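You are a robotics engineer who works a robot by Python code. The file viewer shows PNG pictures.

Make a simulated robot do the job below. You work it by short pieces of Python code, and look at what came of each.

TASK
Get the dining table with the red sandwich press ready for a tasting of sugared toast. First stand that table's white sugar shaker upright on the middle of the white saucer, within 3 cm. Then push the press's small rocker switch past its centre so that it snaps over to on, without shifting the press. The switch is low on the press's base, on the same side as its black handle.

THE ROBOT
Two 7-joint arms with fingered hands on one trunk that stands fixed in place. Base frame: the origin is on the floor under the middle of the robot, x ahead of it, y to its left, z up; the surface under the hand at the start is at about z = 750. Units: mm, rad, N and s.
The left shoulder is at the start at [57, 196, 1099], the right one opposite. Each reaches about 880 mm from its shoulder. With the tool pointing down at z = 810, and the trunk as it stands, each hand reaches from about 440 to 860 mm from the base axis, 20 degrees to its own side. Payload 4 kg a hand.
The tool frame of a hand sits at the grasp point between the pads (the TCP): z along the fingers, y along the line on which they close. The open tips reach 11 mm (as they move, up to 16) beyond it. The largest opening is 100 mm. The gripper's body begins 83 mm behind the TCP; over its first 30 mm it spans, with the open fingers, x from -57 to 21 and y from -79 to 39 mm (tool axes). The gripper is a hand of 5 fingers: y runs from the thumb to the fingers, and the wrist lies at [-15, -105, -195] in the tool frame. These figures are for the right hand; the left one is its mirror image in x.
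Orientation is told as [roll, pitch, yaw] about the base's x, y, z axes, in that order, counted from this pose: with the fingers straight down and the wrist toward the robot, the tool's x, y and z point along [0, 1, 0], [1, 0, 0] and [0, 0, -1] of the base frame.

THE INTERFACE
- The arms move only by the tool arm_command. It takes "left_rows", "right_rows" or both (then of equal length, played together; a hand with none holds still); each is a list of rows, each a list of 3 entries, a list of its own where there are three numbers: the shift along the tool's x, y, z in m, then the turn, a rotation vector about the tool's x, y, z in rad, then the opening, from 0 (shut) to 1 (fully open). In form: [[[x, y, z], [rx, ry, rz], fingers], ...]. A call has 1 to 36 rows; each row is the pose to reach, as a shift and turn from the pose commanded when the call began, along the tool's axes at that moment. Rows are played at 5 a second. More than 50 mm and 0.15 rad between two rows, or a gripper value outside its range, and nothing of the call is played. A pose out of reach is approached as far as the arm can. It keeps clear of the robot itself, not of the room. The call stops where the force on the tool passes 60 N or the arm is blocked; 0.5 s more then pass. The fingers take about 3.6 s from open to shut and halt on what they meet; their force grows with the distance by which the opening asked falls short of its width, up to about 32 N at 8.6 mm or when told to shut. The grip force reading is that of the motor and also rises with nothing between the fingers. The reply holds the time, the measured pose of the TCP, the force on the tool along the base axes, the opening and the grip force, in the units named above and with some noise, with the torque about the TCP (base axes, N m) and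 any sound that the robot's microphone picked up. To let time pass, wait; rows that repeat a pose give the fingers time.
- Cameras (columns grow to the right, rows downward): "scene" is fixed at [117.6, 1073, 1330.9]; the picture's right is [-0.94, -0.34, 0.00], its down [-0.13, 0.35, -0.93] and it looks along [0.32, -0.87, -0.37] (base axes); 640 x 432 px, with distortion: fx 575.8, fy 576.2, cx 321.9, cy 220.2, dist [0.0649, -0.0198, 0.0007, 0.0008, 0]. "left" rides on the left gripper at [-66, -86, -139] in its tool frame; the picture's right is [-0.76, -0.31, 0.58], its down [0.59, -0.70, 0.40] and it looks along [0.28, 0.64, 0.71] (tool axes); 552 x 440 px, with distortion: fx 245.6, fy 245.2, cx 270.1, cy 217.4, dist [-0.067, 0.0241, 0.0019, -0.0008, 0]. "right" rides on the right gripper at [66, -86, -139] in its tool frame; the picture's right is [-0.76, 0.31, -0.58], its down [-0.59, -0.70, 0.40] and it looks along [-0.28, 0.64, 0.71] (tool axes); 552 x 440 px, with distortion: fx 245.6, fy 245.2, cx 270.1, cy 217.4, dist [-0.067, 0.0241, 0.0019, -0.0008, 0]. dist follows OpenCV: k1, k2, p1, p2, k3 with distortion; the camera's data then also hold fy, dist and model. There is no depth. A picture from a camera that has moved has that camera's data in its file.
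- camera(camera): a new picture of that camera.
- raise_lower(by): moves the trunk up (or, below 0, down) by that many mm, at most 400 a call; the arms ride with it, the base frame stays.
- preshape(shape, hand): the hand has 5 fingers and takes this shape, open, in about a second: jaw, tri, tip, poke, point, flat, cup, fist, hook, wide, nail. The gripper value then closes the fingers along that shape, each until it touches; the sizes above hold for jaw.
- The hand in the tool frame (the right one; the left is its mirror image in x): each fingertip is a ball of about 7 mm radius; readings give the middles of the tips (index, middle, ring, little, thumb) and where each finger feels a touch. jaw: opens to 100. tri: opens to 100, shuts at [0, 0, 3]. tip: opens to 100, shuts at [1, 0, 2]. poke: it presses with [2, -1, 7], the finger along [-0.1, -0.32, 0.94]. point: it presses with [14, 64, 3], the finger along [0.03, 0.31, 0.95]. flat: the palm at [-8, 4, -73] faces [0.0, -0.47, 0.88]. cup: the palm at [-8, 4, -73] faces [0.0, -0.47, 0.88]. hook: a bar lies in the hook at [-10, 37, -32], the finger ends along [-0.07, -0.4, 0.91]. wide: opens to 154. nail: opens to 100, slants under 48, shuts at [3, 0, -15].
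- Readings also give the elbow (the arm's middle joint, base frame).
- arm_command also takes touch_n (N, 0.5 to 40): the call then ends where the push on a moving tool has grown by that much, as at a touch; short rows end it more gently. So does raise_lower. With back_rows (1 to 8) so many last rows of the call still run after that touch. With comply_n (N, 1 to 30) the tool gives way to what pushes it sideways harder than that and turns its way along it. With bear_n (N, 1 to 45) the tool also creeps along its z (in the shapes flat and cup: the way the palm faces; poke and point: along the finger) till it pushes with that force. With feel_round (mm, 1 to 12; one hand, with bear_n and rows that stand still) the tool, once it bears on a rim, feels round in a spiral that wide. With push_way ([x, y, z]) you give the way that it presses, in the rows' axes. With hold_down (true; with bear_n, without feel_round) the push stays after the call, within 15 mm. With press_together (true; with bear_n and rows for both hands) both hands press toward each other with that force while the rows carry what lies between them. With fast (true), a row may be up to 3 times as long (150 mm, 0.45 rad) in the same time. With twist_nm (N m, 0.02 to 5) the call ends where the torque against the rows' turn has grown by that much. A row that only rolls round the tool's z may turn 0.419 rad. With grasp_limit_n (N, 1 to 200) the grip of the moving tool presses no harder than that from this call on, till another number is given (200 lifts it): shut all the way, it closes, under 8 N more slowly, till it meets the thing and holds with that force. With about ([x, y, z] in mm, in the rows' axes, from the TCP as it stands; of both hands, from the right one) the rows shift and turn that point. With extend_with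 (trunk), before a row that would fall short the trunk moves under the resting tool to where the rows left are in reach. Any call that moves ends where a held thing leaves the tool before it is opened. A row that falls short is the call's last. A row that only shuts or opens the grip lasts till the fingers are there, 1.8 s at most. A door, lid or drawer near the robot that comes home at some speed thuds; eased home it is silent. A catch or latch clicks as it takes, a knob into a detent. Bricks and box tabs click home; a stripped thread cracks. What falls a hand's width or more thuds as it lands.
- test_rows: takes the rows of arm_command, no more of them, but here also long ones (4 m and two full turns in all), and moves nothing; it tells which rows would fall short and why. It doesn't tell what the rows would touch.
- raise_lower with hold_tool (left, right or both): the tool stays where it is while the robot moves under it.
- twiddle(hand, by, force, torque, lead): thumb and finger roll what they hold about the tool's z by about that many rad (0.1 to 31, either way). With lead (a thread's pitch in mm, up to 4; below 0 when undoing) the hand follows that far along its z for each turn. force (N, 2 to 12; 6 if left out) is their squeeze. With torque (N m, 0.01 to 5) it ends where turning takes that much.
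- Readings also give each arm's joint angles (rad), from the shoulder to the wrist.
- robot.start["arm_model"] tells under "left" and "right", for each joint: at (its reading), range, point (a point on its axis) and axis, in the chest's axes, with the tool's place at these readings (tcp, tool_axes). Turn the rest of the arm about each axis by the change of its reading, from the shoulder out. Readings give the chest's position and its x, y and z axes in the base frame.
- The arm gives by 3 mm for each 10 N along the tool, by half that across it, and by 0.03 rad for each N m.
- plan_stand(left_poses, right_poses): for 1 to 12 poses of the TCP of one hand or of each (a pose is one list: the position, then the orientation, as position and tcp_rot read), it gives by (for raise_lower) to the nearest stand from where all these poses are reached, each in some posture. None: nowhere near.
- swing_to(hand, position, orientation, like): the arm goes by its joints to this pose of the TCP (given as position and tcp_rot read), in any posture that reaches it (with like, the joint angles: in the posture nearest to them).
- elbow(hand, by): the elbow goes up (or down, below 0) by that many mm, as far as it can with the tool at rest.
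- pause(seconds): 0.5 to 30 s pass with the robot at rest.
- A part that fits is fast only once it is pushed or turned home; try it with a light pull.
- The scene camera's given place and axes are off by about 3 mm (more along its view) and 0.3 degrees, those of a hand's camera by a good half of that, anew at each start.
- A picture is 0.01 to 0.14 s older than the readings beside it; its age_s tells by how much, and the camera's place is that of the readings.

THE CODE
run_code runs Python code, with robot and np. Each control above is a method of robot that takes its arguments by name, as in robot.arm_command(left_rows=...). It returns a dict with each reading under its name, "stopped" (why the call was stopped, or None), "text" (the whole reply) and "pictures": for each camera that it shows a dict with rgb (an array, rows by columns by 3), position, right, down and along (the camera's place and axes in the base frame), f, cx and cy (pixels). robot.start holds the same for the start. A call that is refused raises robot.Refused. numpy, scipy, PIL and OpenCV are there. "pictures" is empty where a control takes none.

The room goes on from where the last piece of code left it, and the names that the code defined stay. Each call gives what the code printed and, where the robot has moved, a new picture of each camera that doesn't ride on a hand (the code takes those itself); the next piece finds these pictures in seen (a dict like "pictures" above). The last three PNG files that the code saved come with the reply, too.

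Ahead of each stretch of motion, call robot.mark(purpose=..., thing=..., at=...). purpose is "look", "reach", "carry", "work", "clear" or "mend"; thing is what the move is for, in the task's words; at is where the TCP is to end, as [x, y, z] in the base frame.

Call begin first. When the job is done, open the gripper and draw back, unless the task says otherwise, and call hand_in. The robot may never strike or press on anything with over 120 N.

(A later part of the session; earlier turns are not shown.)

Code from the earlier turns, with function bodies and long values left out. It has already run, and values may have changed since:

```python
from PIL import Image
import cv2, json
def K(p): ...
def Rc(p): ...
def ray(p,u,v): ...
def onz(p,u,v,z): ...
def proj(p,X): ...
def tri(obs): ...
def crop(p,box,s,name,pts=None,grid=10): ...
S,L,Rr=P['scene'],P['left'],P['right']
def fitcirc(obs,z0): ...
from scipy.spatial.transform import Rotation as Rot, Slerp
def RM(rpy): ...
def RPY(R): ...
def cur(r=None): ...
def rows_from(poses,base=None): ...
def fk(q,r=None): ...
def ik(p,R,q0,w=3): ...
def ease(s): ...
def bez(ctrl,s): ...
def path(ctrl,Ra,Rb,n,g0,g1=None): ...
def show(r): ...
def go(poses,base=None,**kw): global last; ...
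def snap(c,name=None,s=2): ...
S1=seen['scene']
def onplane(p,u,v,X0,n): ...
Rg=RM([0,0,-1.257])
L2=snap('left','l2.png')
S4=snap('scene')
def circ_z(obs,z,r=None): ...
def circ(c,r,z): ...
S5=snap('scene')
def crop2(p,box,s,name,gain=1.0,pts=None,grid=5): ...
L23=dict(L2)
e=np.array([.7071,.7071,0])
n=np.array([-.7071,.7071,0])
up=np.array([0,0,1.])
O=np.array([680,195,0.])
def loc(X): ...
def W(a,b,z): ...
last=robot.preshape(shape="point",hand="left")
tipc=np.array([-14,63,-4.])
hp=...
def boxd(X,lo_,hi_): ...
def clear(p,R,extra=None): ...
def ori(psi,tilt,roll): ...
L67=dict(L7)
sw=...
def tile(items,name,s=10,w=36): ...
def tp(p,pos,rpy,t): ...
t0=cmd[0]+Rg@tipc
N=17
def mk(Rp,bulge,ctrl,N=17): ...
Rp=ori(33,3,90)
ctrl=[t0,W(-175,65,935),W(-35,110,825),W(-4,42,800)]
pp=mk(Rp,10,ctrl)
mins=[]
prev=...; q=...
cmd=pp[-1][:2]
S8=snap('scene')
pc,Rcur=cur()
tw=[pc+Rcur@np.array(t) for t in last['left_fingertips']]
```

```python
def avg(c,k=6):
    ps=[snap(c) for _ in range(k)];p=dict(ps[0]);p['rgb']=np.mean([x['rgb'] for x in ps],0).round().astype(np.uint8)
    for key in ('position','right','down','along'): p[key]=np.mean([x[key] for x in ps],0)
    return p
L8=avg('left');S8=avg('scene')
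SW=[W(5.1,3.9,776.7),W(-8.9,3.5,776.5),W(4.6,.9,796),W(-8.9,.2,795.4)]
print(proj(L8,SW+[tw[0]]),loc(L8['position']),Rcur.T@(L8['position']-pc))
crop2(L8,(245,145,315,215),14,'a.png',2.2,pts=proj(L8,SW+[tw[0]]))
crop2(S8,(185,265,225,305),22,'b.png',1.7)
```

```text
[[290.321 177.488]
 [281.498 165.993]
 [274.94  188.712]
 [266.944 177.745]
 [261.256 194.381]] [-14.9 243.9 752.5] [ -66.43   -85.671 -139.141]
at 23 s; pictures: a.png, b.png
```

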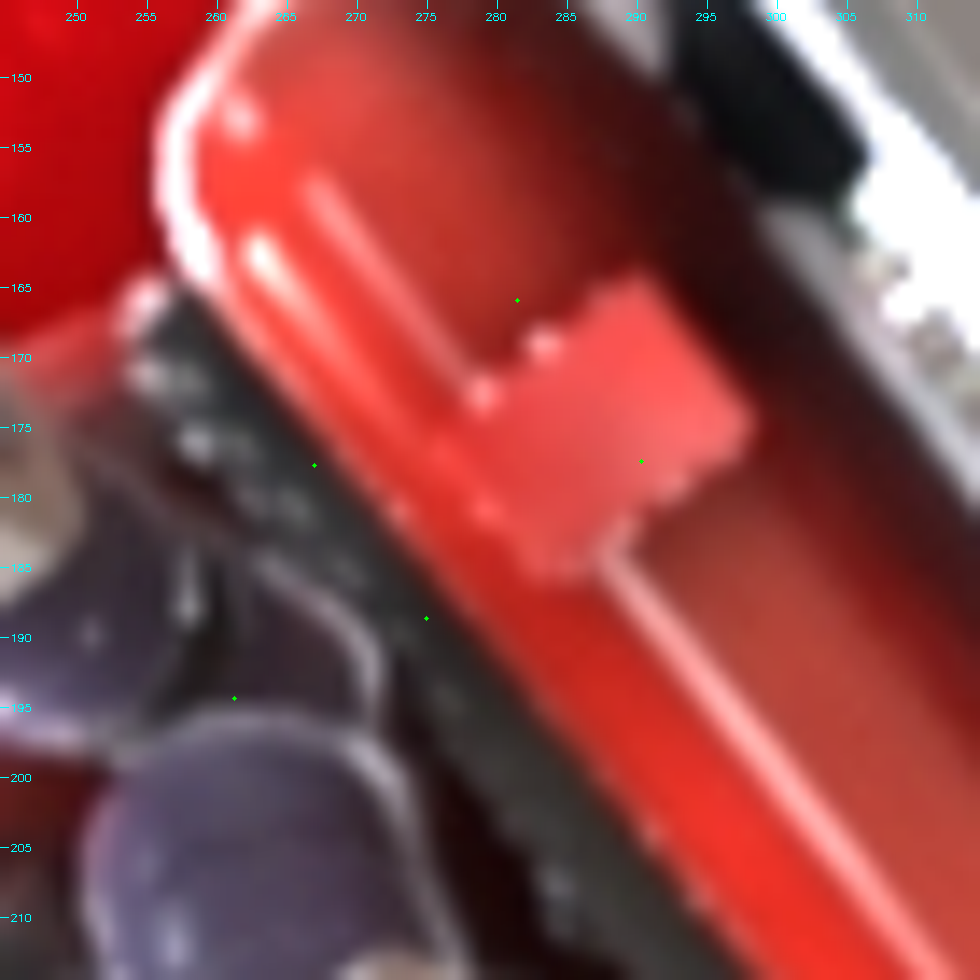

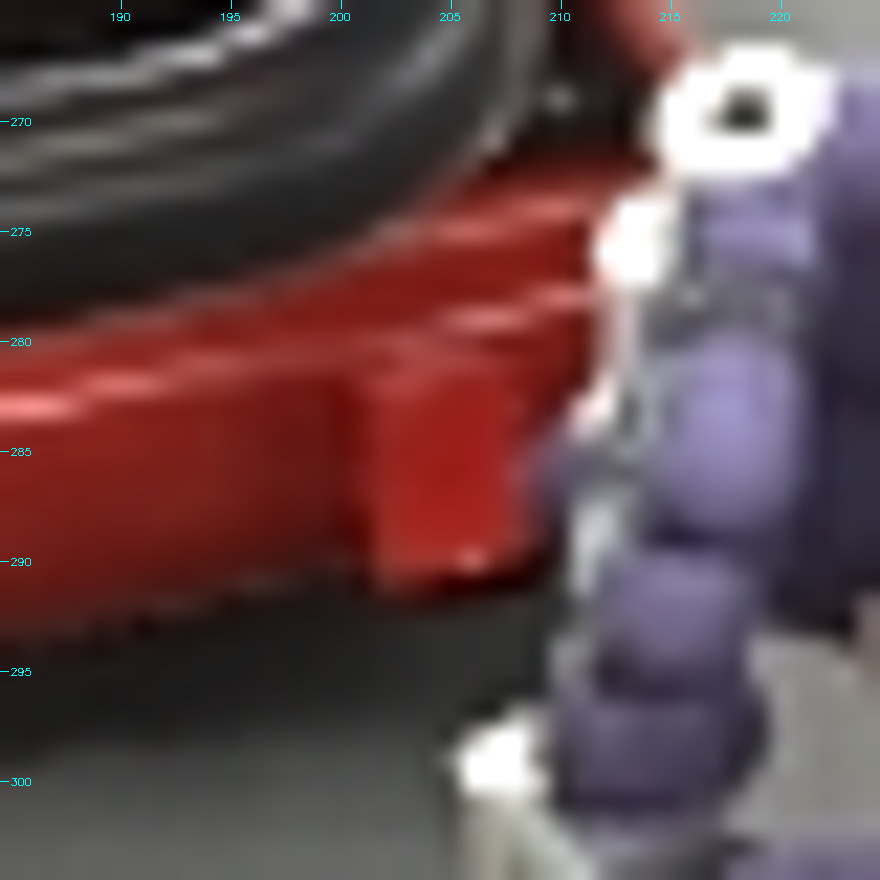

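```python
l8={'BL':(298.6,175),'BR':(290.3,164),'TL':(283,186.5),'TR':(275,175.5),'plate':(258,164.5)}
for k,o in sw.items():
    X,r=tri(o[:-1]+[(L8,*l8[k])]);Y,r2=tri(o[:-1]+[(L8,*l8[k]),(S,o[-1][1]+.5,o[-1][2]+2.7)]);Z,r3=tri([(L8,*l8[k]),(S,o[-1][1]+.5,o[-1][2]+2.7)])
    print(k,loc(X),r,loc(Y),r2,loc(Z),r3,'L8 on plane',loc(onplane(L8,*l8[k],X,n)))
print('tip seen',loc(onplane(L8,263.3,193,tw[0],n)),loc(tw[0]))
print('foot bottom',loc(onplane(L8,302,150.5,W(0,-30,0),n)),'table edge',loc(onplane(L8,320,163,W(0,78,0),n)))
crop2(L8,(230,100,400,400),3,'a.png',2.5,pts=proj(L8,[W(*h) for h in hp]),grid=20)
for u,v in [(300,282),(287,302),(340,330),(330,347)]: print(loc(onplane(L8,u,v,W(0,42,0),n)))
```

```text
BL [  8.6  -0.  770.4] [2.1, 0.9, 2.1, 1.2] [  8.6  -0.  770.2] [2.2, 1.1, 2.1, 0.9, 0.5] [  8.6  -0.5 769.3] [0.1, 0.1] L8 on plane [  8.6  -0.  769.3]
BR [ -5.4  -0.6 770. ] [2.5, 1.1, 1.8, 1.1] [ -5.2  -0.7 769.5] [2.6, 1.2, 1.9, 0.6, 0.8] [ -4.9  -0.2 769. ] [0.0, 0.0] L8 on plane [ -4.9  -0.6 769. ]
TL [  8.2  -3.2 790.1] [2.3, 0.7, 1.6, 1.2] [  8.4  -3.3 789.8] [2.4, 0.6, 1.6, 0.9, 0.5] [  8.5  -4.6 789.1] [0.1, 0.1] L8 on plane [  8.2  -3.2 788.9]
TR [ -5.6  -3.9 789.4] [2.3, 0.9, 1.5, 1.1] [ -5.3  -4.1 789. ] [2.5, 0.8, 1.5, 0.6, 0.8] [ -5.2  -4.2 788.3] [0.3, 0.3] L8 on plane [ -5.4  -3.9 788.3]
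plate [-25.6 -21.3 798.7] [2.2, 2.3, 1.0] [-25.2 -21.4 797.9] [2.5, 2.4, 0.3, 1.5] [-24.9 -19.8 797.3] [0.5, 0.5] L8 on plane [-25.4 -21.3 797.7]
tip seen [ -2.   42.8 798.5] [ -2.2  42.8 800.6]
foot bottom [ -7.1 -30.  752.3] table edge [  3.5  78.  748.1]
[ 83.5  42.  825.4]
[ 93.6  42.  848.8]
[149.5  42.  826.4]
[161.4  42.  846.5]
at 23 s; pictures: a.png
```

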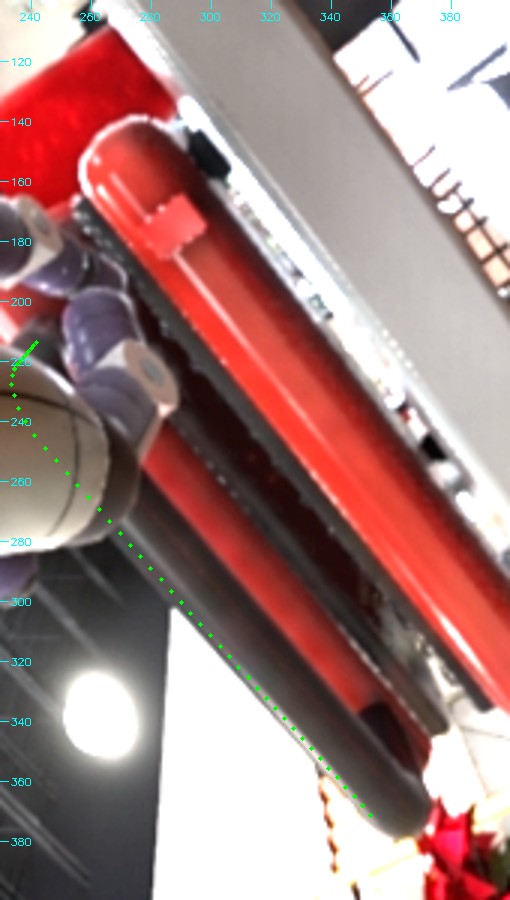

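```python
hp=hp+np.array([3.5,-4,-5.5])
print(clear(W(1,0,774.3)-Rp@tipc,Rp))
tA=W(0.5,13.5,774.3)
robot.mark(purpose="reach",thing="rocker switch of the sandwich press",at=list(map(float,tA-Rp@tipc)))
pp=[(t-R@tipc,R,g) for t,R,g in path([W(-4,42,800),W(0,29,776),tA],Rp,Rp,5,1.0)]
go(pp,base=cmd);cmd=pp[-1][:2];print(cmd[0])
L9=avg('left');S9=avg('scene')
pc,Rcur=cur();tw=[pc+Rcur@np.array(t) for t in last['left_fingertips']];print([loc(t) for t in tw])
SW=[W(8.6,0,769.3),W(-5,-.6,769),W(8.2,-3.2,788.9),W(-5.4,-3.9,788.3)]
crop2(L9,(225,150,305,230),12,'a.png',2.0,pts=proj(L9,SW+[tw[0]]))
crop2(S9,(170,250,260,335),10,'b.png',1.5,grid=10)
```

```text
{'table': (10.9, 'th3'), 'press': (16.6, 'idx2'), 'handle': (15.3, 'ring1'), 'shaker': (184.3, 'p1'), 'saucer': (127.7, 'p1')}
time: 23.9
left_position: [668.3, 269.4, 788.4]
left_tcp_rot: [1.544, 0.008, -1.466]
left_wrist_force: [0.3, 0.5, -0.1]
left_ft_torque: [0.01, 0.0, -0.02]
left_finger_gap: 92.9
left_grip_force: 0.1
left_shape: point
left_fingertips: [[-13.5, 62.1, -4.0], [10.4, -19.9, -45.4], [22.8, -20.4, -49.9], [34.1, -18.9, -53.8], [-17.8, 29.8, -24.8]]
left_joint angles: [0.578, 0.904, -0.805, 1.508, 0.461, 0.248, -1.061]
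left_elbow: [175.4, 452.6, 901.6]
left joints allow a turn about the tool's z of: [4.189, -4.363]
trunk travel left (down, up): [-298.0, 448.0]
chest position: [37.9, -0.1, 1100.5]
chest axes: [[0.9923, 0.0003, -0.1242], [-0.0003, 1.0, 0.0], [0.1242, 0.0001, 0.9923]]
[668.431 267.903 788.647]
[array([  1.9,  15.4, 774.5]), array([ 21.7, 104.7, 800.2]), array([ 18.8, 107.6, 812.7]), array([ 15. , 108.6, 824.1]), array([  6. ,  53.7, 771. ])]
at 24 s; pictures: scene, a.png, b.png
```

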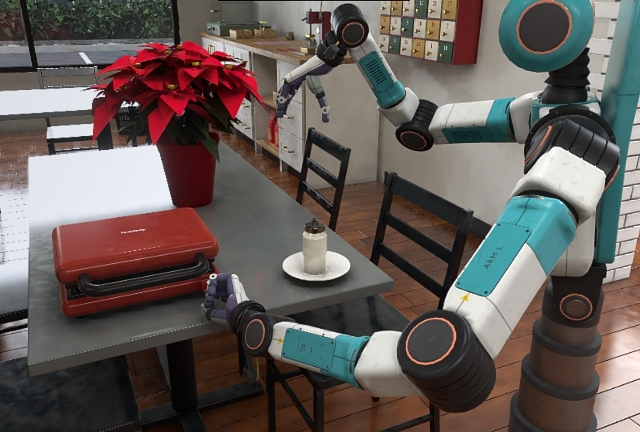

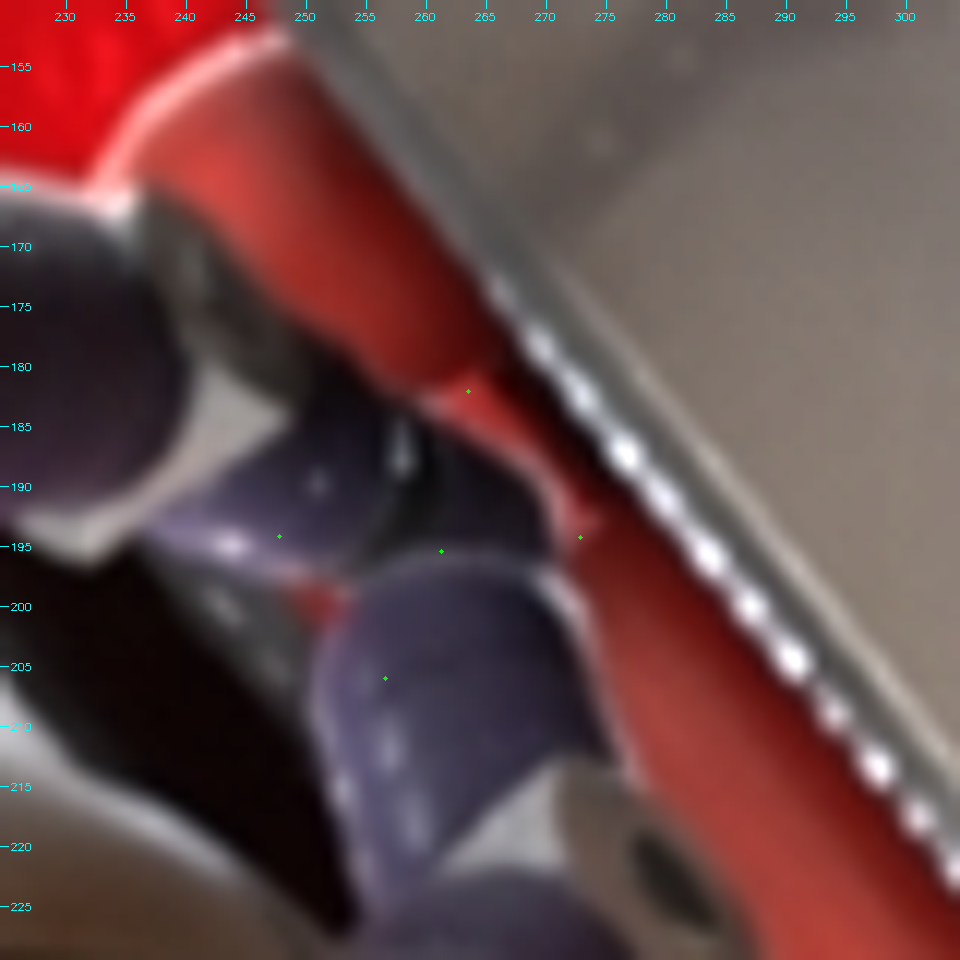

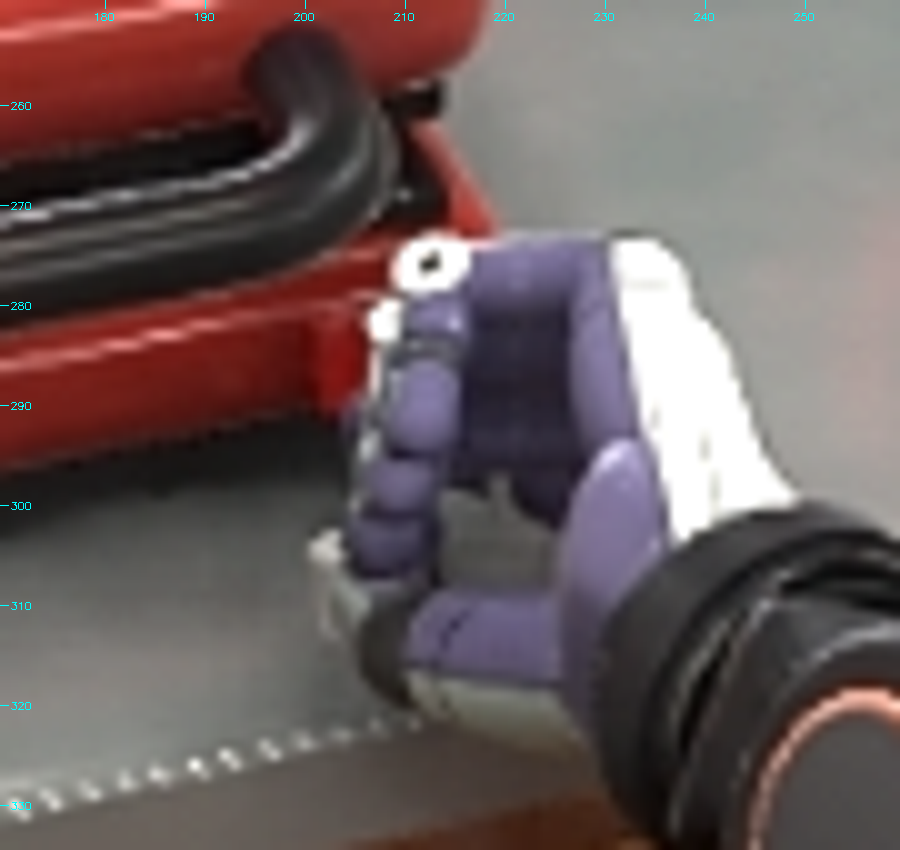

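```python
robot.mark(purpose="work",thing="rocker switch of the sandwich press",at=list(map(float,W(0.2,0,774)-Rp@tipc)))
bs=[10.5,8,6]+list(np.arange(4.8,-4.5,-1.1))
go([(W(0.2,b,774)-Rp@tipc,Rp,1.0) for b in bs],base=cmd,touch_n=7)
L10=avg('left');S10=avg('scene')
pc,Rcur=cur();tw=[pc+Rcur@np.array(t) for t in last['left_fingertips']];print([loc(t) for t in tw],loc(pc+Rcur@tipc))
crop2(L10,(225,150,305,230),12,'a.png',2.0,pts=proj(L10,SW+[tw[0]]))
crop2(S10,(170,250,260,335),10,'b.png',1.5,grid=10)
```

```text
time: 26.4
left_position: [676.3, 260.9, 789.0]
left_tcp_rot: [1.546, 0.011, -1.468]
left_wrist_force: [-1.5, 2.6, 1.1]
left_ft_torque: [-0.03, -0.02, -0.09]
left_finger_gap: 92.9
left_grip_force: 0.1
left_shape: point
left_fingertips: [[-14.7, 60.7, -2.7], [10.4, -19.9, -45.4], [22.8, -20.4, -49.9], [34.1, -18.9, -53.8], [-17.8, 29.8, -24.8]]
left_touch: [[-13.8, 66.9, 1.1], -, -, -, -]
left_joint angles: [0.6, 0.883, -0.819, 1.491, 0.45, 0.237, -1.054]
left_elbow: [184.5, 446.8, 895.5]
left joints allow a turn about the tool's z of: [4.189, -4.538]
trunk travel left (down, up): [-298.0, 449.0]
chest position: [37.7, 0.2, 1100.6]
chest axes: [[0.9923, -0.0002, -0.124], [0.0002, 1.0, -0.0002], [0.124, 0.0002, 0.9923]]
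stopped in row 10 (left hand): the force on the tool changed by as much as was asked; the commanded pose now lies on the row's line, as far along as the tool got
[array([  3.4,   4.2, 773.7]), array([ 21.4,  93. , 800.7]), array([ 18.4,  95.9, 813.3]), array([ 14.6,  97. , 824.6]), array([  5.7,  42.2, 771.5])] [  1.    3.2 774.4]
at 26 s; pictures: scene, a.png, b.png
```

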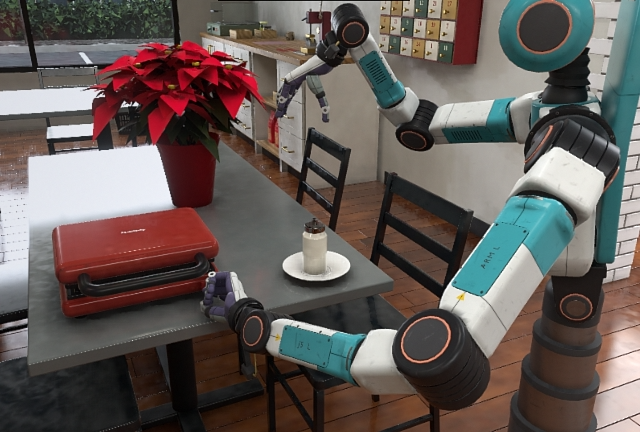

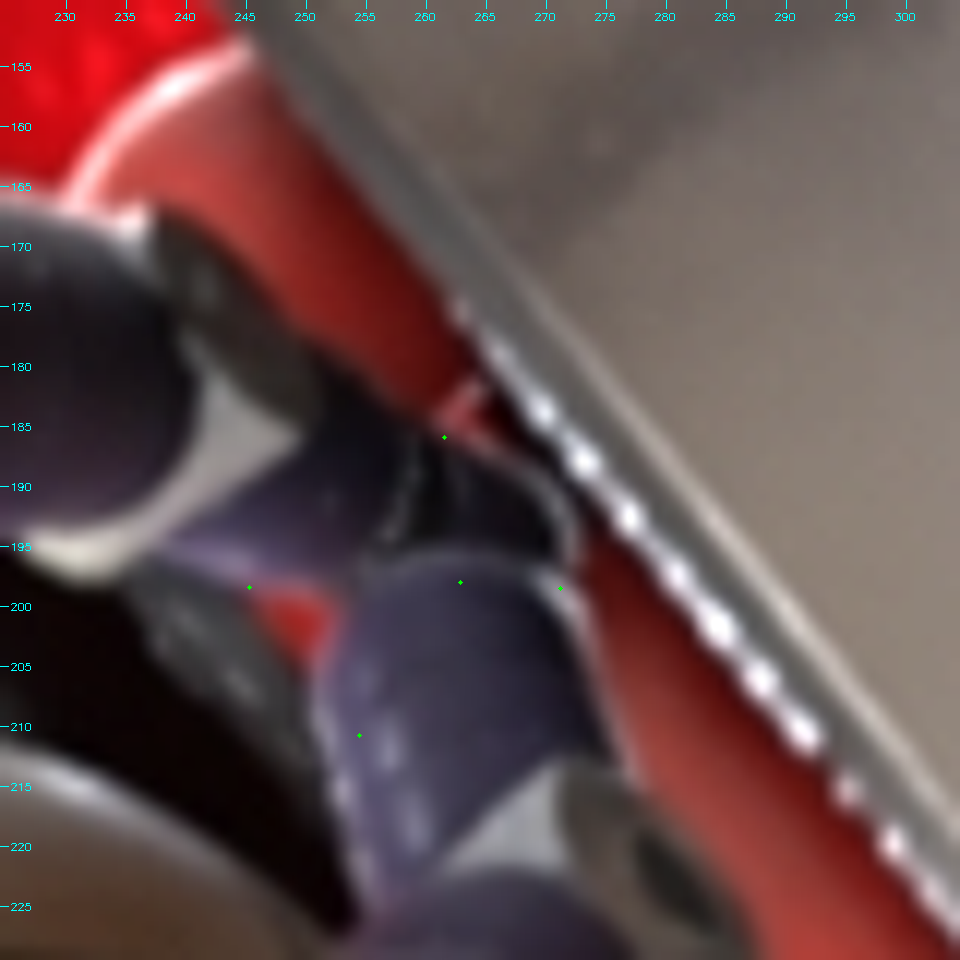

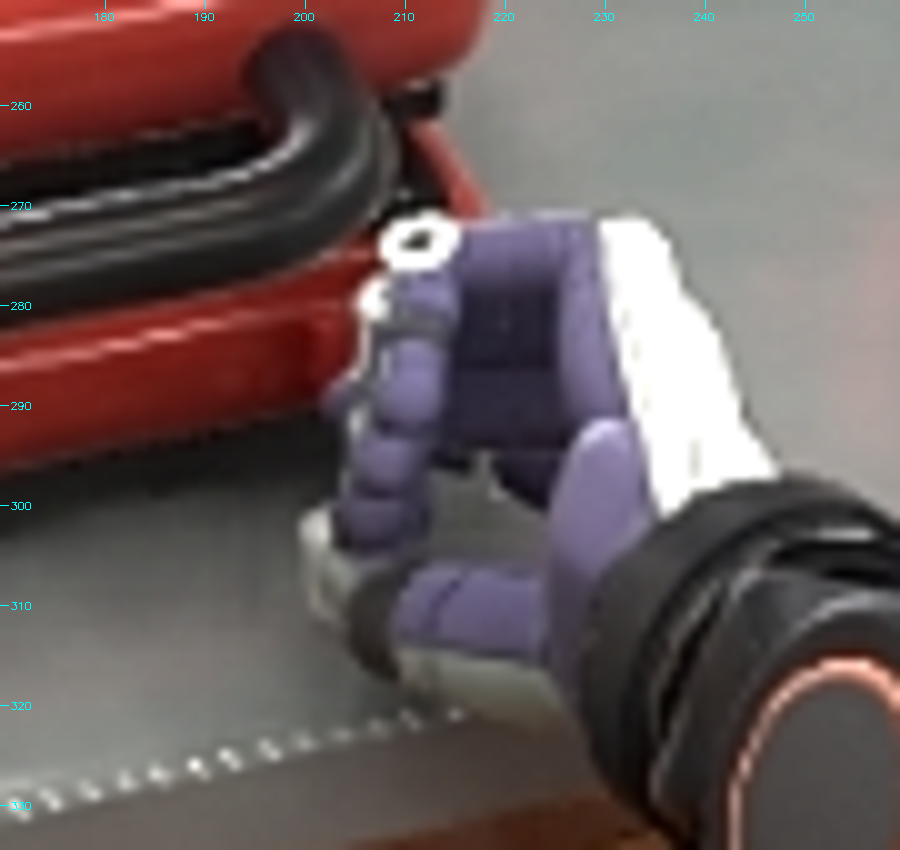

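```python
print(last['text'][-400:]);print([k for k in last])
print(loc(pc+Rcur@np.array([-13.8,66.9,1.1])))
def side(ps,box,s,name,gain=1.8):
    ims=[]
    for p in ps:
        crop2(p,box,s,'/tmp/t.jpg',gain);ims.append(np.array(Image.open('/tmp/t.jpg')))
    Image.fromarray(np.hstack(ims)).save(name)
S10=avg('scene',12)
side([S8,S9,S10],(192,274,214,298),20,'a.png',2.2)
side([L9,L10],(235,170,285,220),12,'b.png',2.6)
```

```text
.4]
left joints allow a turn about the tool's z of: [4.189, -4.538]
trunk travel left (down, up): [-298.0, 449.0]
chest position: [37.7, 0.2, 1100.6]
chest axes: [[0.9923, -0.0002, -0.124], [0.0002, 1.0, -0.0002], [0.124, 0.0002, 0.9923]]
stopped in row 10 (left hand): the force on the tool changed by as much as was asked; the commanded pose now lies on the row's line, as far along as the tool got
['stopped', 'text', 'time', 'left_position', 'left_tcp_rot', 'left_wrist_force', 'left_ft_torque', 'left_finger_gap', 'left_grip_force', 'left_shape', 'left_fingertips', 'left_touch', 'left_joint angles', 'left_elbow', 'right_position', 'right_tcp_rot', 'right_wrist_force', 'right_ft_torque', 'right_finger_gap', 'right_grip_force', 'right_shape', 'right_fingertips', 'right_joint angles', 'right_elbow', "left joints allow a turn about the tool's z of", 'trunk travel left (down, up)', 'chest position', 'chest axes', 'stopped in row 10 (left hand)', 'pictures']
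[  2.5  -3.1 774.4]
at 26 s; pictures: a.png, b.png
```

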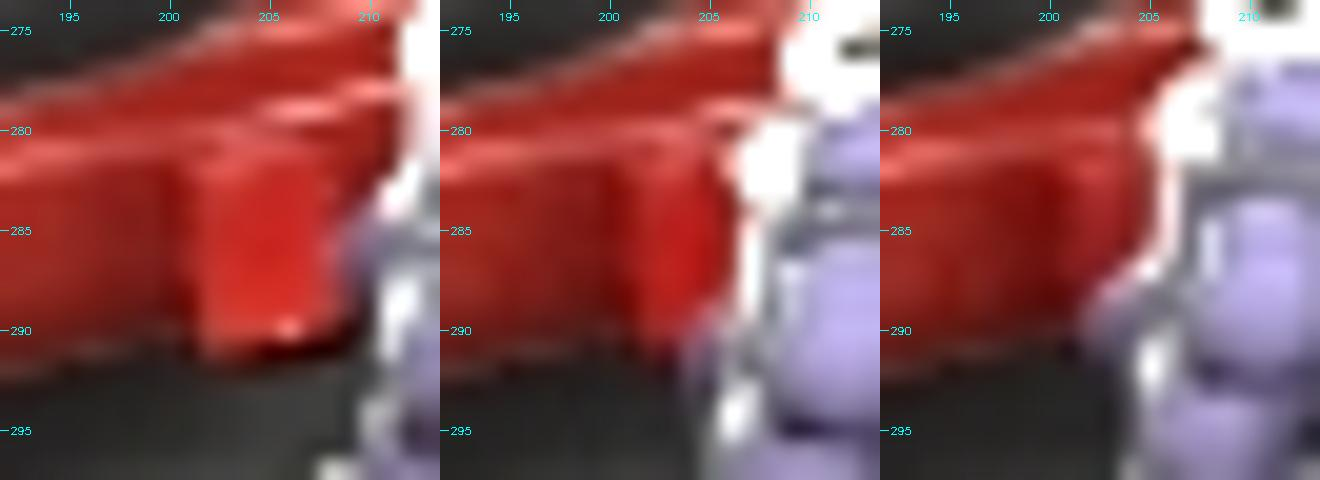

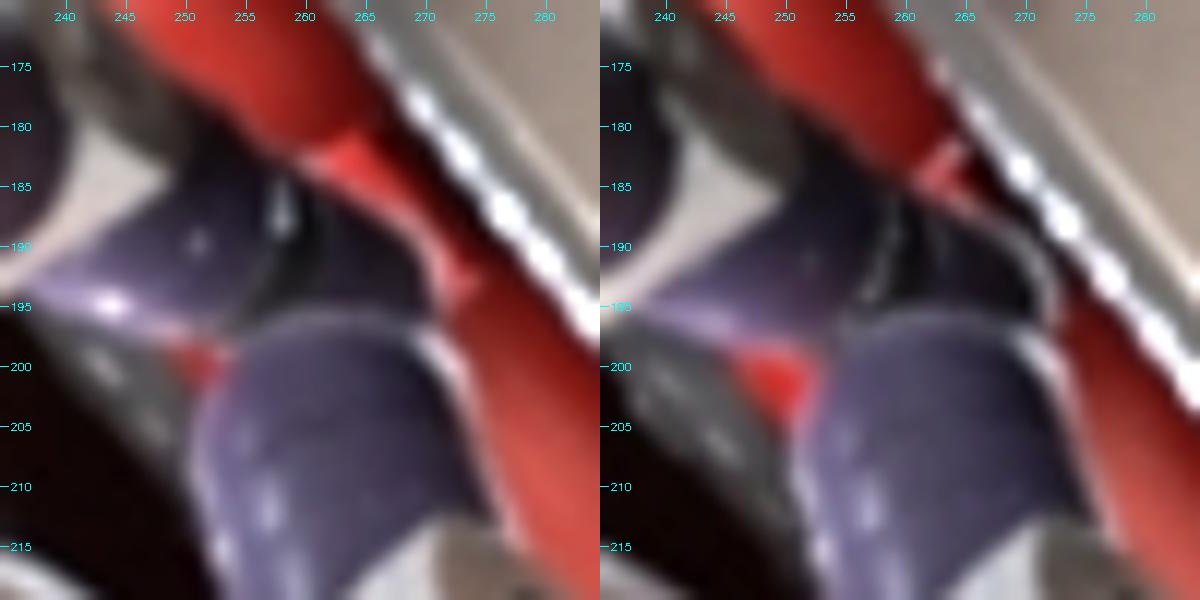

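```python
pc,Rcur=cur();t1=pc+Rcur@tipc
tB=W(-10,52,802)
robot.mark(purpose="clear",thing="rocker switch of the sandwich press",at=list(map(float,tB-Rp@tipc)))
pp=[(t-R@tipc,R,g) for t,R,g in path([t1,W(0,34,774.5),tB],Rcur,Rcur,6,1.0)]
go(pp);cmd=pp[-1][:2]
L11=avg('left');S11=avg('scene',10)
side([S,S8,S11],(192,274,214,298),20,'a.png',2.0)
print(proj(L11,SW))
side([L8,L11],(265,150,315,200),12,'b.png',1.9)
```

```text
time: 28.1
left_position: [633.3, 287.6, 814.5]
left_tcp_rot: [1.546, 0.01, -1.465]
left_wrist_force: [0.2, -0.7, -0.8]
left_ft_torque: [-0.02, -0.01, -0.02]
left_finger_gap: 92.9
left_grip_force: 0.1
left_shape: point
left_fingertips: [[-13.6, 62.4, -4.1], [10.4, -19.9, -45.4], [22.8, -20.4, -49.9], [34.1, -18.9, -53.8], [-17.8, 29.8, -24.8]]
left_joint angles: [0.443, 1.018, -0.679, 1.672, 0.496, 0.211, -1.065]
left_elbow: [141.3, 477.6, 921.8]
left joints allow a turn about the tool's z of: [4.014, -4.363]
trunk travel left (down, up): [-298.0, 449.0]
chest position: [36.5, -1.1, 1100.6]
chest axes: [[0.9923, 0.0012, -0.1242], [-0.0012, 1.0, -0.0001], [0.1242, 0.0003, 0.9923]]
[[303.909 179.868]
 [296.021 169.229]
 [288.802 190.592]
 [281.287 180.138]]
at 28 s; pictures: scene, a.png, b.png
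```

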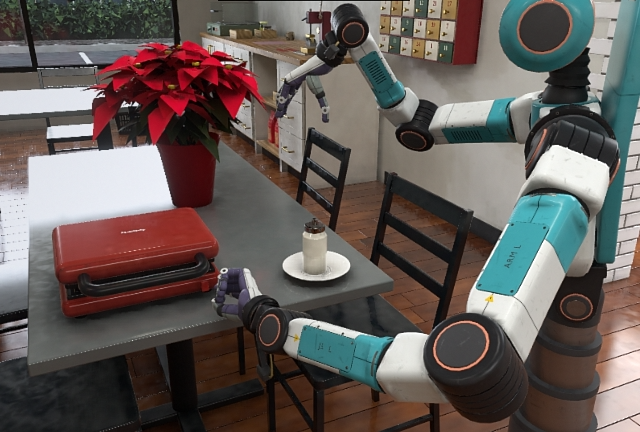

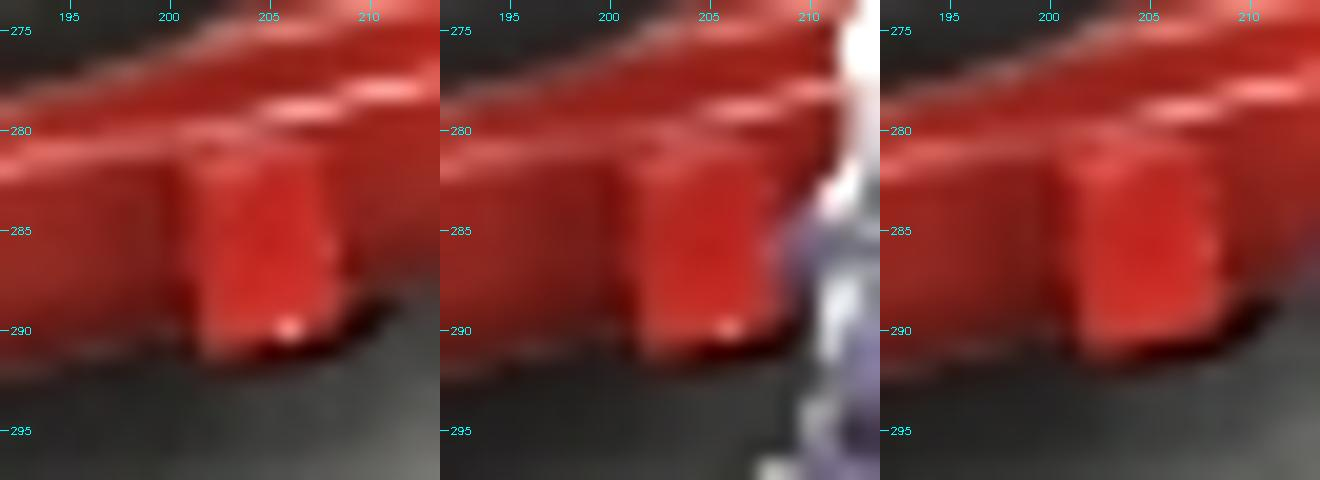

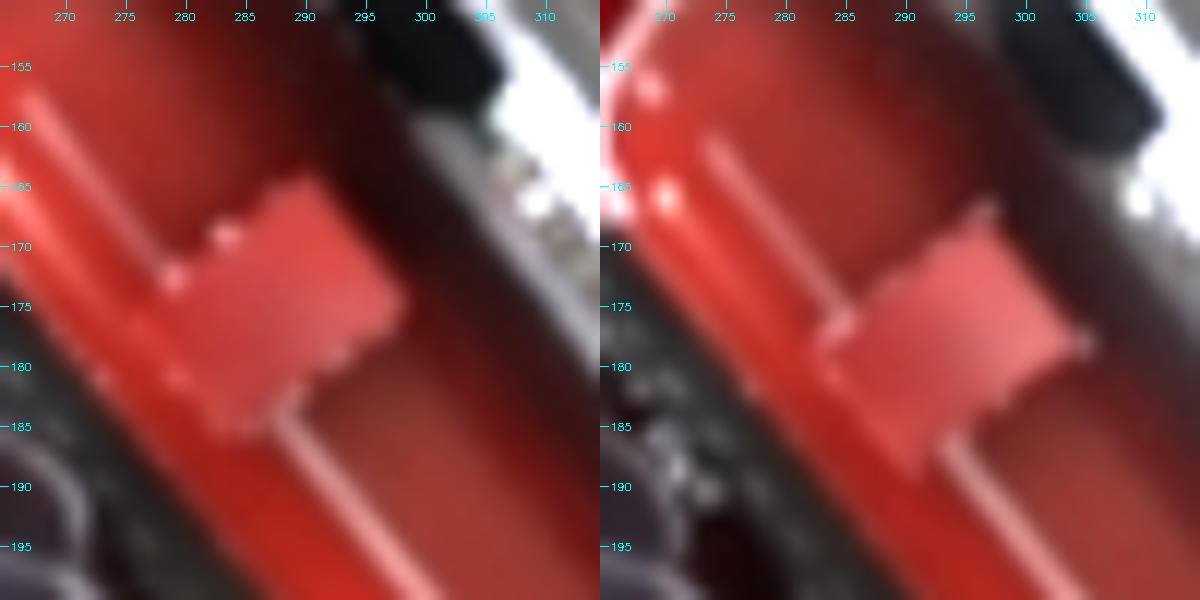

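```python
bef=np.mean([x['rgb'].astype(float) for x in (S,robot.start['pictures']['scene'],S1,S4,S5)],0)
aft=avg('scene',16)['rgb'].astype(float)
x0,y0,x1,y1=192,274,214,298
g=bef[282:300,170:198].mean((0,1))/aft[282:300,170:198].mean((0,1));print(g)
aft=aft*g
np.set_printoptions(linewidth=200)
print(bef[278:295,198:212,0].round().astype(int));print(aft[278:295,198:212,0].round().astype(int))
d=dict(S);a_=dict(S);b_=dict(S)
d['rgb']=np.clip(64+3*(aft-bef),0,255).astype(np.uint8);a_['rgb']=np.clip(aft,0,255).astype(np.uint8);b_['rgb']=bef.astype(np.uint8)
side([b_,a_,d],(x0,y0,x1,y1),20,'a.png',2.0)
def rect(p,b=-2,s=16):
    A,Z=np.meshgrid(np.arange(22,-20,-1/s),np.arange(802,756,-1/s))
    uv=proj(p,(O+A[...,None]*e+b*n+Z[...,None]*up).reshape(-1,3)).reshape(*A.shape,2).astype(np.float32)
    return np.clip(cv2.remap(p['rgb'],uv[...,0],uv[...,1],cv2.INTER_CUBIC)*1.9,0,255).astype(np.uint8)
Image.fromarray(np.hstack([rect(L8),rect(L11)])).save('b.png')
```

```text
[1.01  1.032 1.034]
[[ 74  71  72  72  72  72  70  70  73  76  87 112 134 139]
 [ 73  74  74  76  76  76  85 109 128 132 122  96  82  80]
 [ 91  92  95 105 111 114 103  94  86  76  74  74  76  79]
 [100  96  91  92  89  98 101 102 101  96  84  76  77  78]
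 [ 68  68  67  86 102 111 105  96  97  96  81  74  75  74]
 [ 67  67  63  77  96 101  99  97  98  97  85  74  73  74]
 [ 64  64  62  76  94  98  98 100 101 100  85  73  71  71]
 [ 63  63  61  74  92  96  97 100 101 102  92  70  67  66]
 [ 62  63  63  78  92  98  99  99 101 104 100  64  60  58]
 [ 61  60  61  76  93 100 101 102 103 102  89  58  52  51]
 [ 56  53  52  62  91 100 102 104 105 103  93  65  45  41]
 [ 49  47  46  54  88  99 102 103 104  98  85  45  22  20]
 [ 41  39  44  48  81  92  95  94 124  76  54  22  14  30]
 [ 31  23  26  28  58  60  51  35  34  22  19  23  29  34]
 [ 20  20  21  24  28  30  26  25  27  28  33  32  32  34]
 [ 19  20  20  21  24  27  29  30  30  31  32  32  33  36]
 [ 19  20  21  21  23  26  28  30  30  32  34  33  35  39]]
[[ 75  71  75  76  77  76  76  76  77  81  90 111 128 133]
 [ 75  77  78  78  78  79  85 105 122 126 116  94  83  82]
 [ 87  86  87  93  98 105 100  95  91  80  75  76  77  79]
 [ 89  87  86  92  94 104 106 105 102  94  83  76  76  78]
 [ 70  71  72  91 107 111 103  94  92  91  80  73  73  74]
 [ 67  68  65  77  96 100  97  94  94  93  87  72  69  71]
 [ 64  65  62  75  92  96  95  96  96  95  84  72  68  67]
 [ 62  63  61  74  91  95  96  97  98  99  91  70  65  63]
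 [ 60  61  63  77  92  97  97  97  99 101  99  65  59  57]
 [ 58  58  58  73  92  99  99 100 101 101  88  59  53  50]
 [ 54  52  50  62  90  99 102 103 103 100  91  65  45  40]
 [ 47  44  44  53  88  98 101 103 102  98  84  46  21  20]
 [ 39  37  42  46  81  93  95  93  85  74  54  21  13  31]
 [ 30  24  26  27  53  60  51  35  26  21  18  23  30  36]
 [ 19  19  20  23  28  30  26  25  28  29  35  33  32  34]
 [ 18  18  19  20  23  26  29  31  32  32  33  33  33  36]
 [ 19  19  20  20  22  26  28  30  31  32  34  34  35  38]]
at 28 s; pictures: a.png, b.png
```

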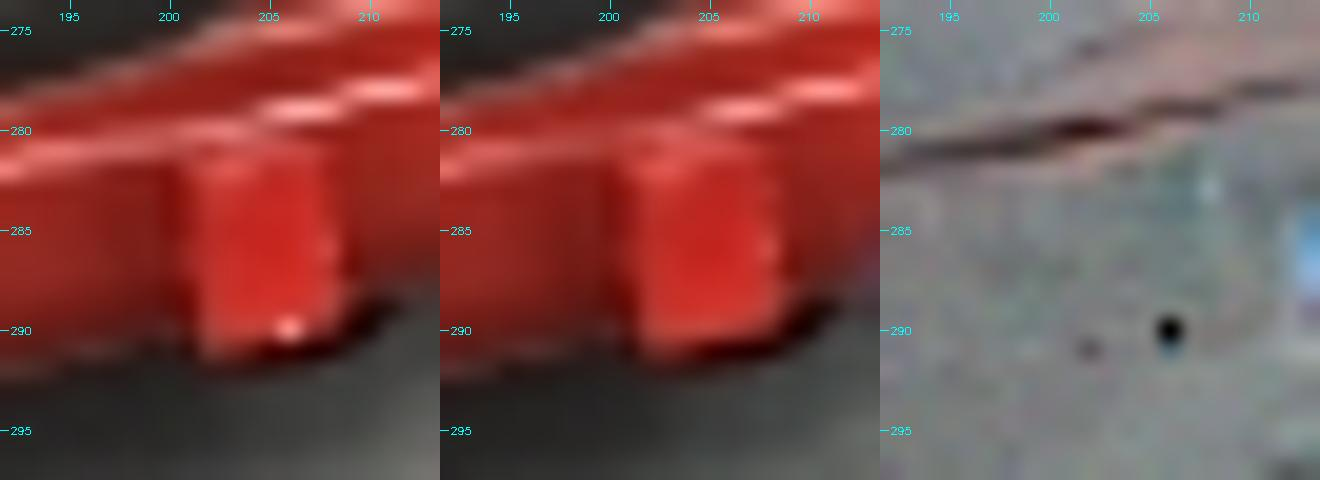

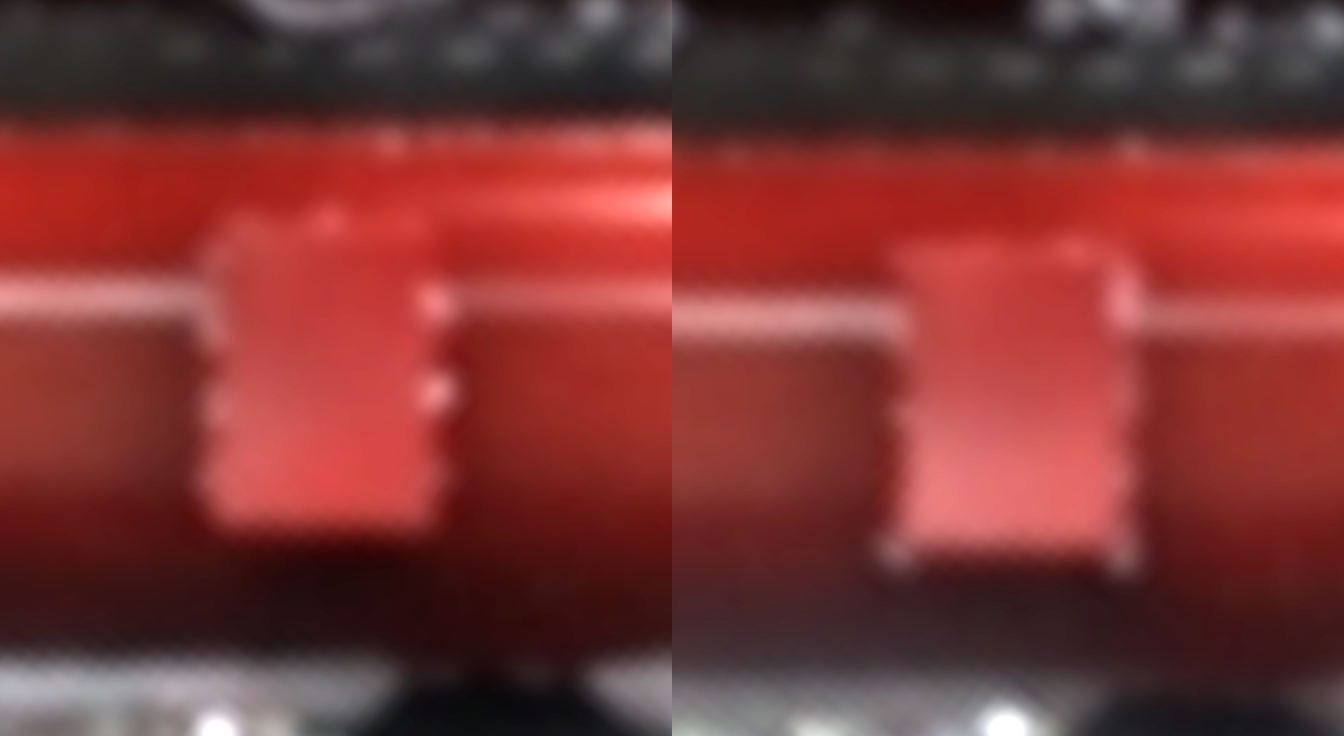

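```python
print(S9['rgb'][278:295,198:207,0]);print(S10['rgb'][278:295,198:207,0])
def rect(p,b=-2,s=9,gain=2.6):
    A,Z=np.meshgrid(np.arange(22,-46,-1/s),np.arange(810,756,-1/s))
    uv=proj(p,(O+A[...,None]*e+b*n+Z[...,None]*up).reshape(-1,3)).reshape(*A.shape,2).astype(np.float32)
    im=np.clip(cv2.remap(p['rgb'],uv[...,0],uv[...,1],cv2.INTER_CUBIC)*gain,0,255).astype(np.uint8)
    for z in range(760,810,5): cv2.line(im,(0,int((810-z)*s)),(15,int((810-z)*s)),(0,255,255),1);cv2.putText(im,str(z),(17,int((810-z)*s)+4),0,.35,(0,255,255))
    return im
Image.fromarray(np.vstack([np.hstack([rect(L8,gain=1.9),rect(L11,gain=1.9)]),np.hstack([rect(L9),rect(L10)])])).save('b.png')
# side profile on the rocker's right and left side planes
def prof(p,a,s=16):
    Bb,Z=np.meshgrid(np.arange(-18,16,1/s),np.arange(808,760,-1/s))
    uv=proj(p,(O+a*e+Bb[...,None]*n+Z[...,None]*up).reshape(-1,3)).reshape(*Z.shape,2).astype(np.float32)
    return np.clip(cv2.remap(p['rgb'],uv[...,0],uv[...,1],cv2.INTER_CUBIC)*1.9,0,255).astype(np.uint8)
Image.fromarray(np.hstack([prof(L67,-8.9),prof(L23,5)])).save('a.png')
print(loc(tri([(L2,223.5,361.3),(L67,236,430),(L,397.2,121)])[0]))
```

```text
[[ 70  68  71  72  74  73  72  72  72]
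 [ 70  73  73  74  74  74  81 102 113]
 [ 83  83  86  93  97 103  96  84  67]
 [ 86  84  81  83  82  94  95  86  98]
 [ 65  64  64  78  89  96  89  73 109]
 [ 63  63  58  68  83  87  83  72  70]
 [ 59  59  57  67  82  84  84  77  61]
 [ 58  56  56  66  79  83  85  78  68]
 [ 58  56  57  68  79  85  84  75  70]
 [ 54  53  53  65  80  86  84  74  70]
 [ 50  48  47  56  76  84  80  72  80]
 [ 45  42  42  50  73  78  79  85  82]
 [ 38  36  40  44  65  71  73  75  85]
 [ 30  24  26  26  42  43  60  54  65]
 [ 18  18  19  22  25  24  45  43  67]
 [ 16  16  17  18  20  20  34  32  80]
 [ 17  18  18  20  20  21  28  42 117]]
[[ 69  67  70  72  73  71  65  61 118]
 [ 70  72  72  74  72  71  71  95 168]
 [ 80  80  81  87  90  92  80 116 188]
 [ 81  79  78  80  80  82  75  87 136]
 [ 63  62  65  78  91  85  74  70 110]
 [ 60  58  56  65  78  78  67  68 120]
 [ 56  55  53  63  72  73  64  67 119]
 [ 55  53  52  59  69  69  60  72 111]
 [ 55  52  52  60  66  63  58  93 101]
 [ 53  50  50  58  59  61  91 123  71]
 [ 48  45  42  46  57  86  81  64  59]
 [ 42  39  37  40  59  64  59  54  53]
 [ 36  34  35  36  50  49  46  61  71]
 [ 28  23  23  17  32  36  49 101  84]
 [ 18  18  18  18  21  24  50 115  80]
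 [ 16  17  17  18  18  21  40  88  72]
 [ 17  18  18  18  18  17  36  69  67]]
[  5.1   0.3 786.5]
at 28 s; pictures: b.png, a.png
```

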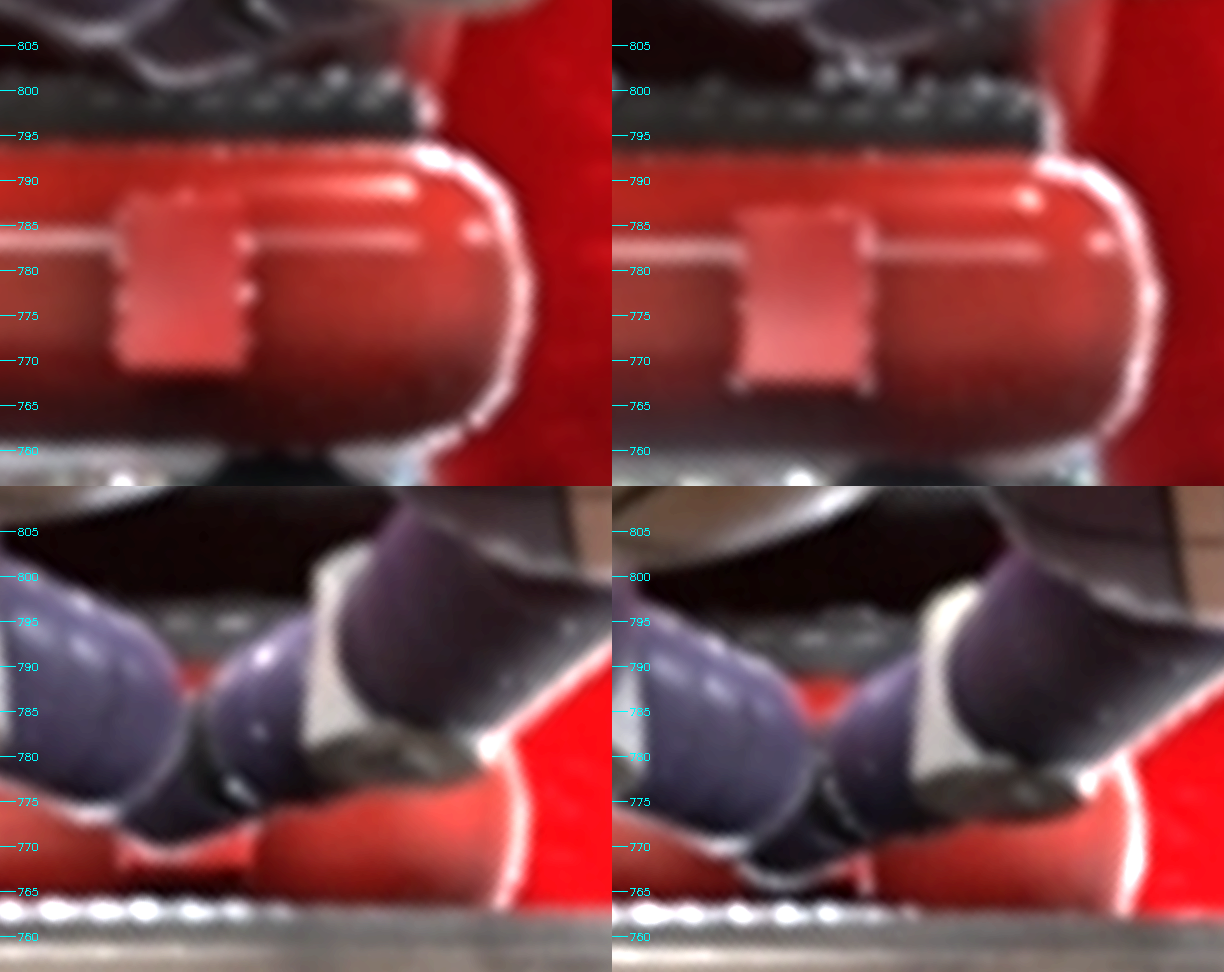

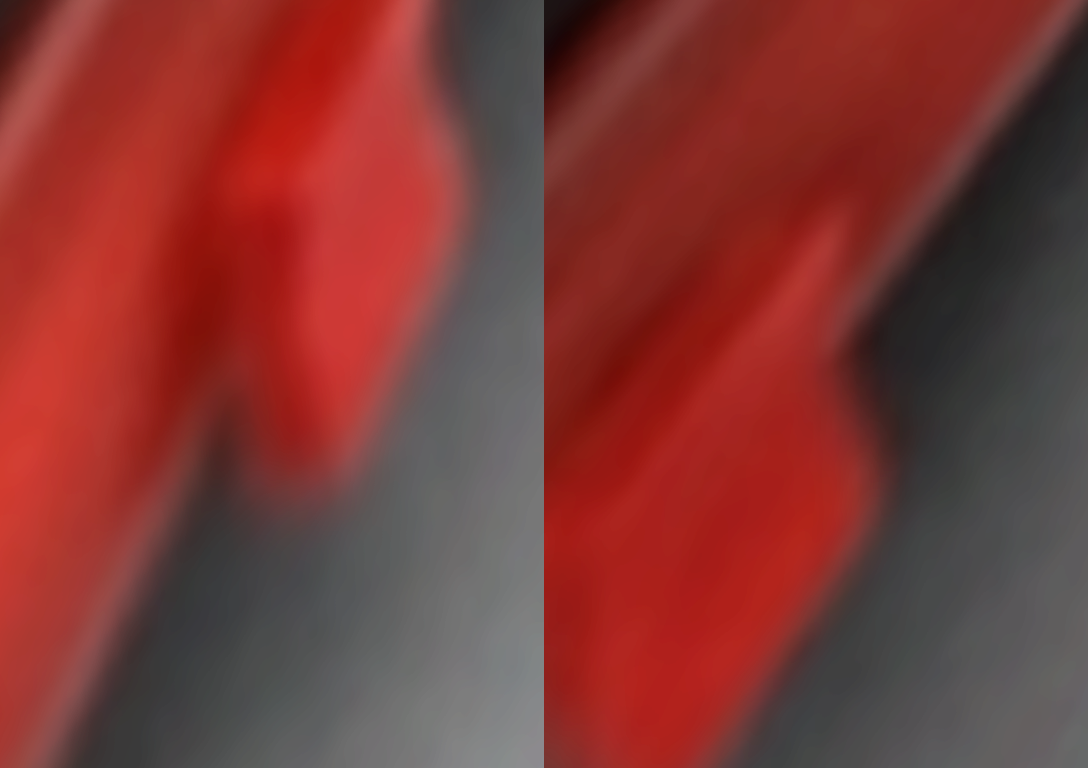

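```python
pc,Rcur=cur();t1=pc+Rcur@tipc;print(loc(t1),loc(cmd[0]+cmd[1]@tipc))
Rq=cmd[1]
tA=W(-1.5,13,771)
robot.mark(purpose="mend",thing="rocker switch of the sandwich press",at=list(map(float,tA-Rq@tipc)))
pp=[(t-R@tipc,R,g) for t,R,g in path([pc+Rq@tipc,W(-3,30,773),tA],Rq,Rq,6,1.0)]
go(pp,base=(pc,Rq));cmd=pp[-1][:2]
L12=avg('left');S12=avg('scene',10)
pc,Rcur=cur();print(loc(pc+Rcur@tipc))
Image.fromarray(np.hstack([rect(L9),rect(L12)])).save('b.png')
crop2(L12,(200,130,360,290),6,'a.png',2.0,grid=10)
```

```text
[-10.4  52.3 800. ] [-10.  52. 802.]
time: 29.6
left_position: [668.9, 266.5, 786.7]
left_tcp_rot: [1.547, 0.01, -1.465]
left_wrist_force: [-0.6, -0.7, -0.8]
left_ft_torque: [-0.01, 0.07, 0.0]
left_finger_gap: 92.9
left_grip_force: 0.0
left_shape: point
left_fingertips: [[-13.6, 62.4, -4.1], [10.4, -19.9, -45.4], [22.8, -20.4, -49.9], [34.1, -18.9, -53.8], [-17.8, 29.8, -24.8]]
left_joint angles: [0.567, 0.894, -0.789, 1.508, 0.435, 0.243, -1.047]
left_elbow: [172.9, 451.1, 899.1]
left joints allow a turn about the tool's z of: [4.189, -4.363]
trunk travel left (down, up): [-298.0, 449.0]
chest position: [37.0, -1.3, 1100.6]
chest axes: [[0.9922, 0.0002, -0.1243], [-0.0002, 1.0, 0.0], [0.1243, 0.0, 0.9922]]
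[ -0.2  12.2 772.2]
at 30 s; pictures: scene, b.png, a.png
```

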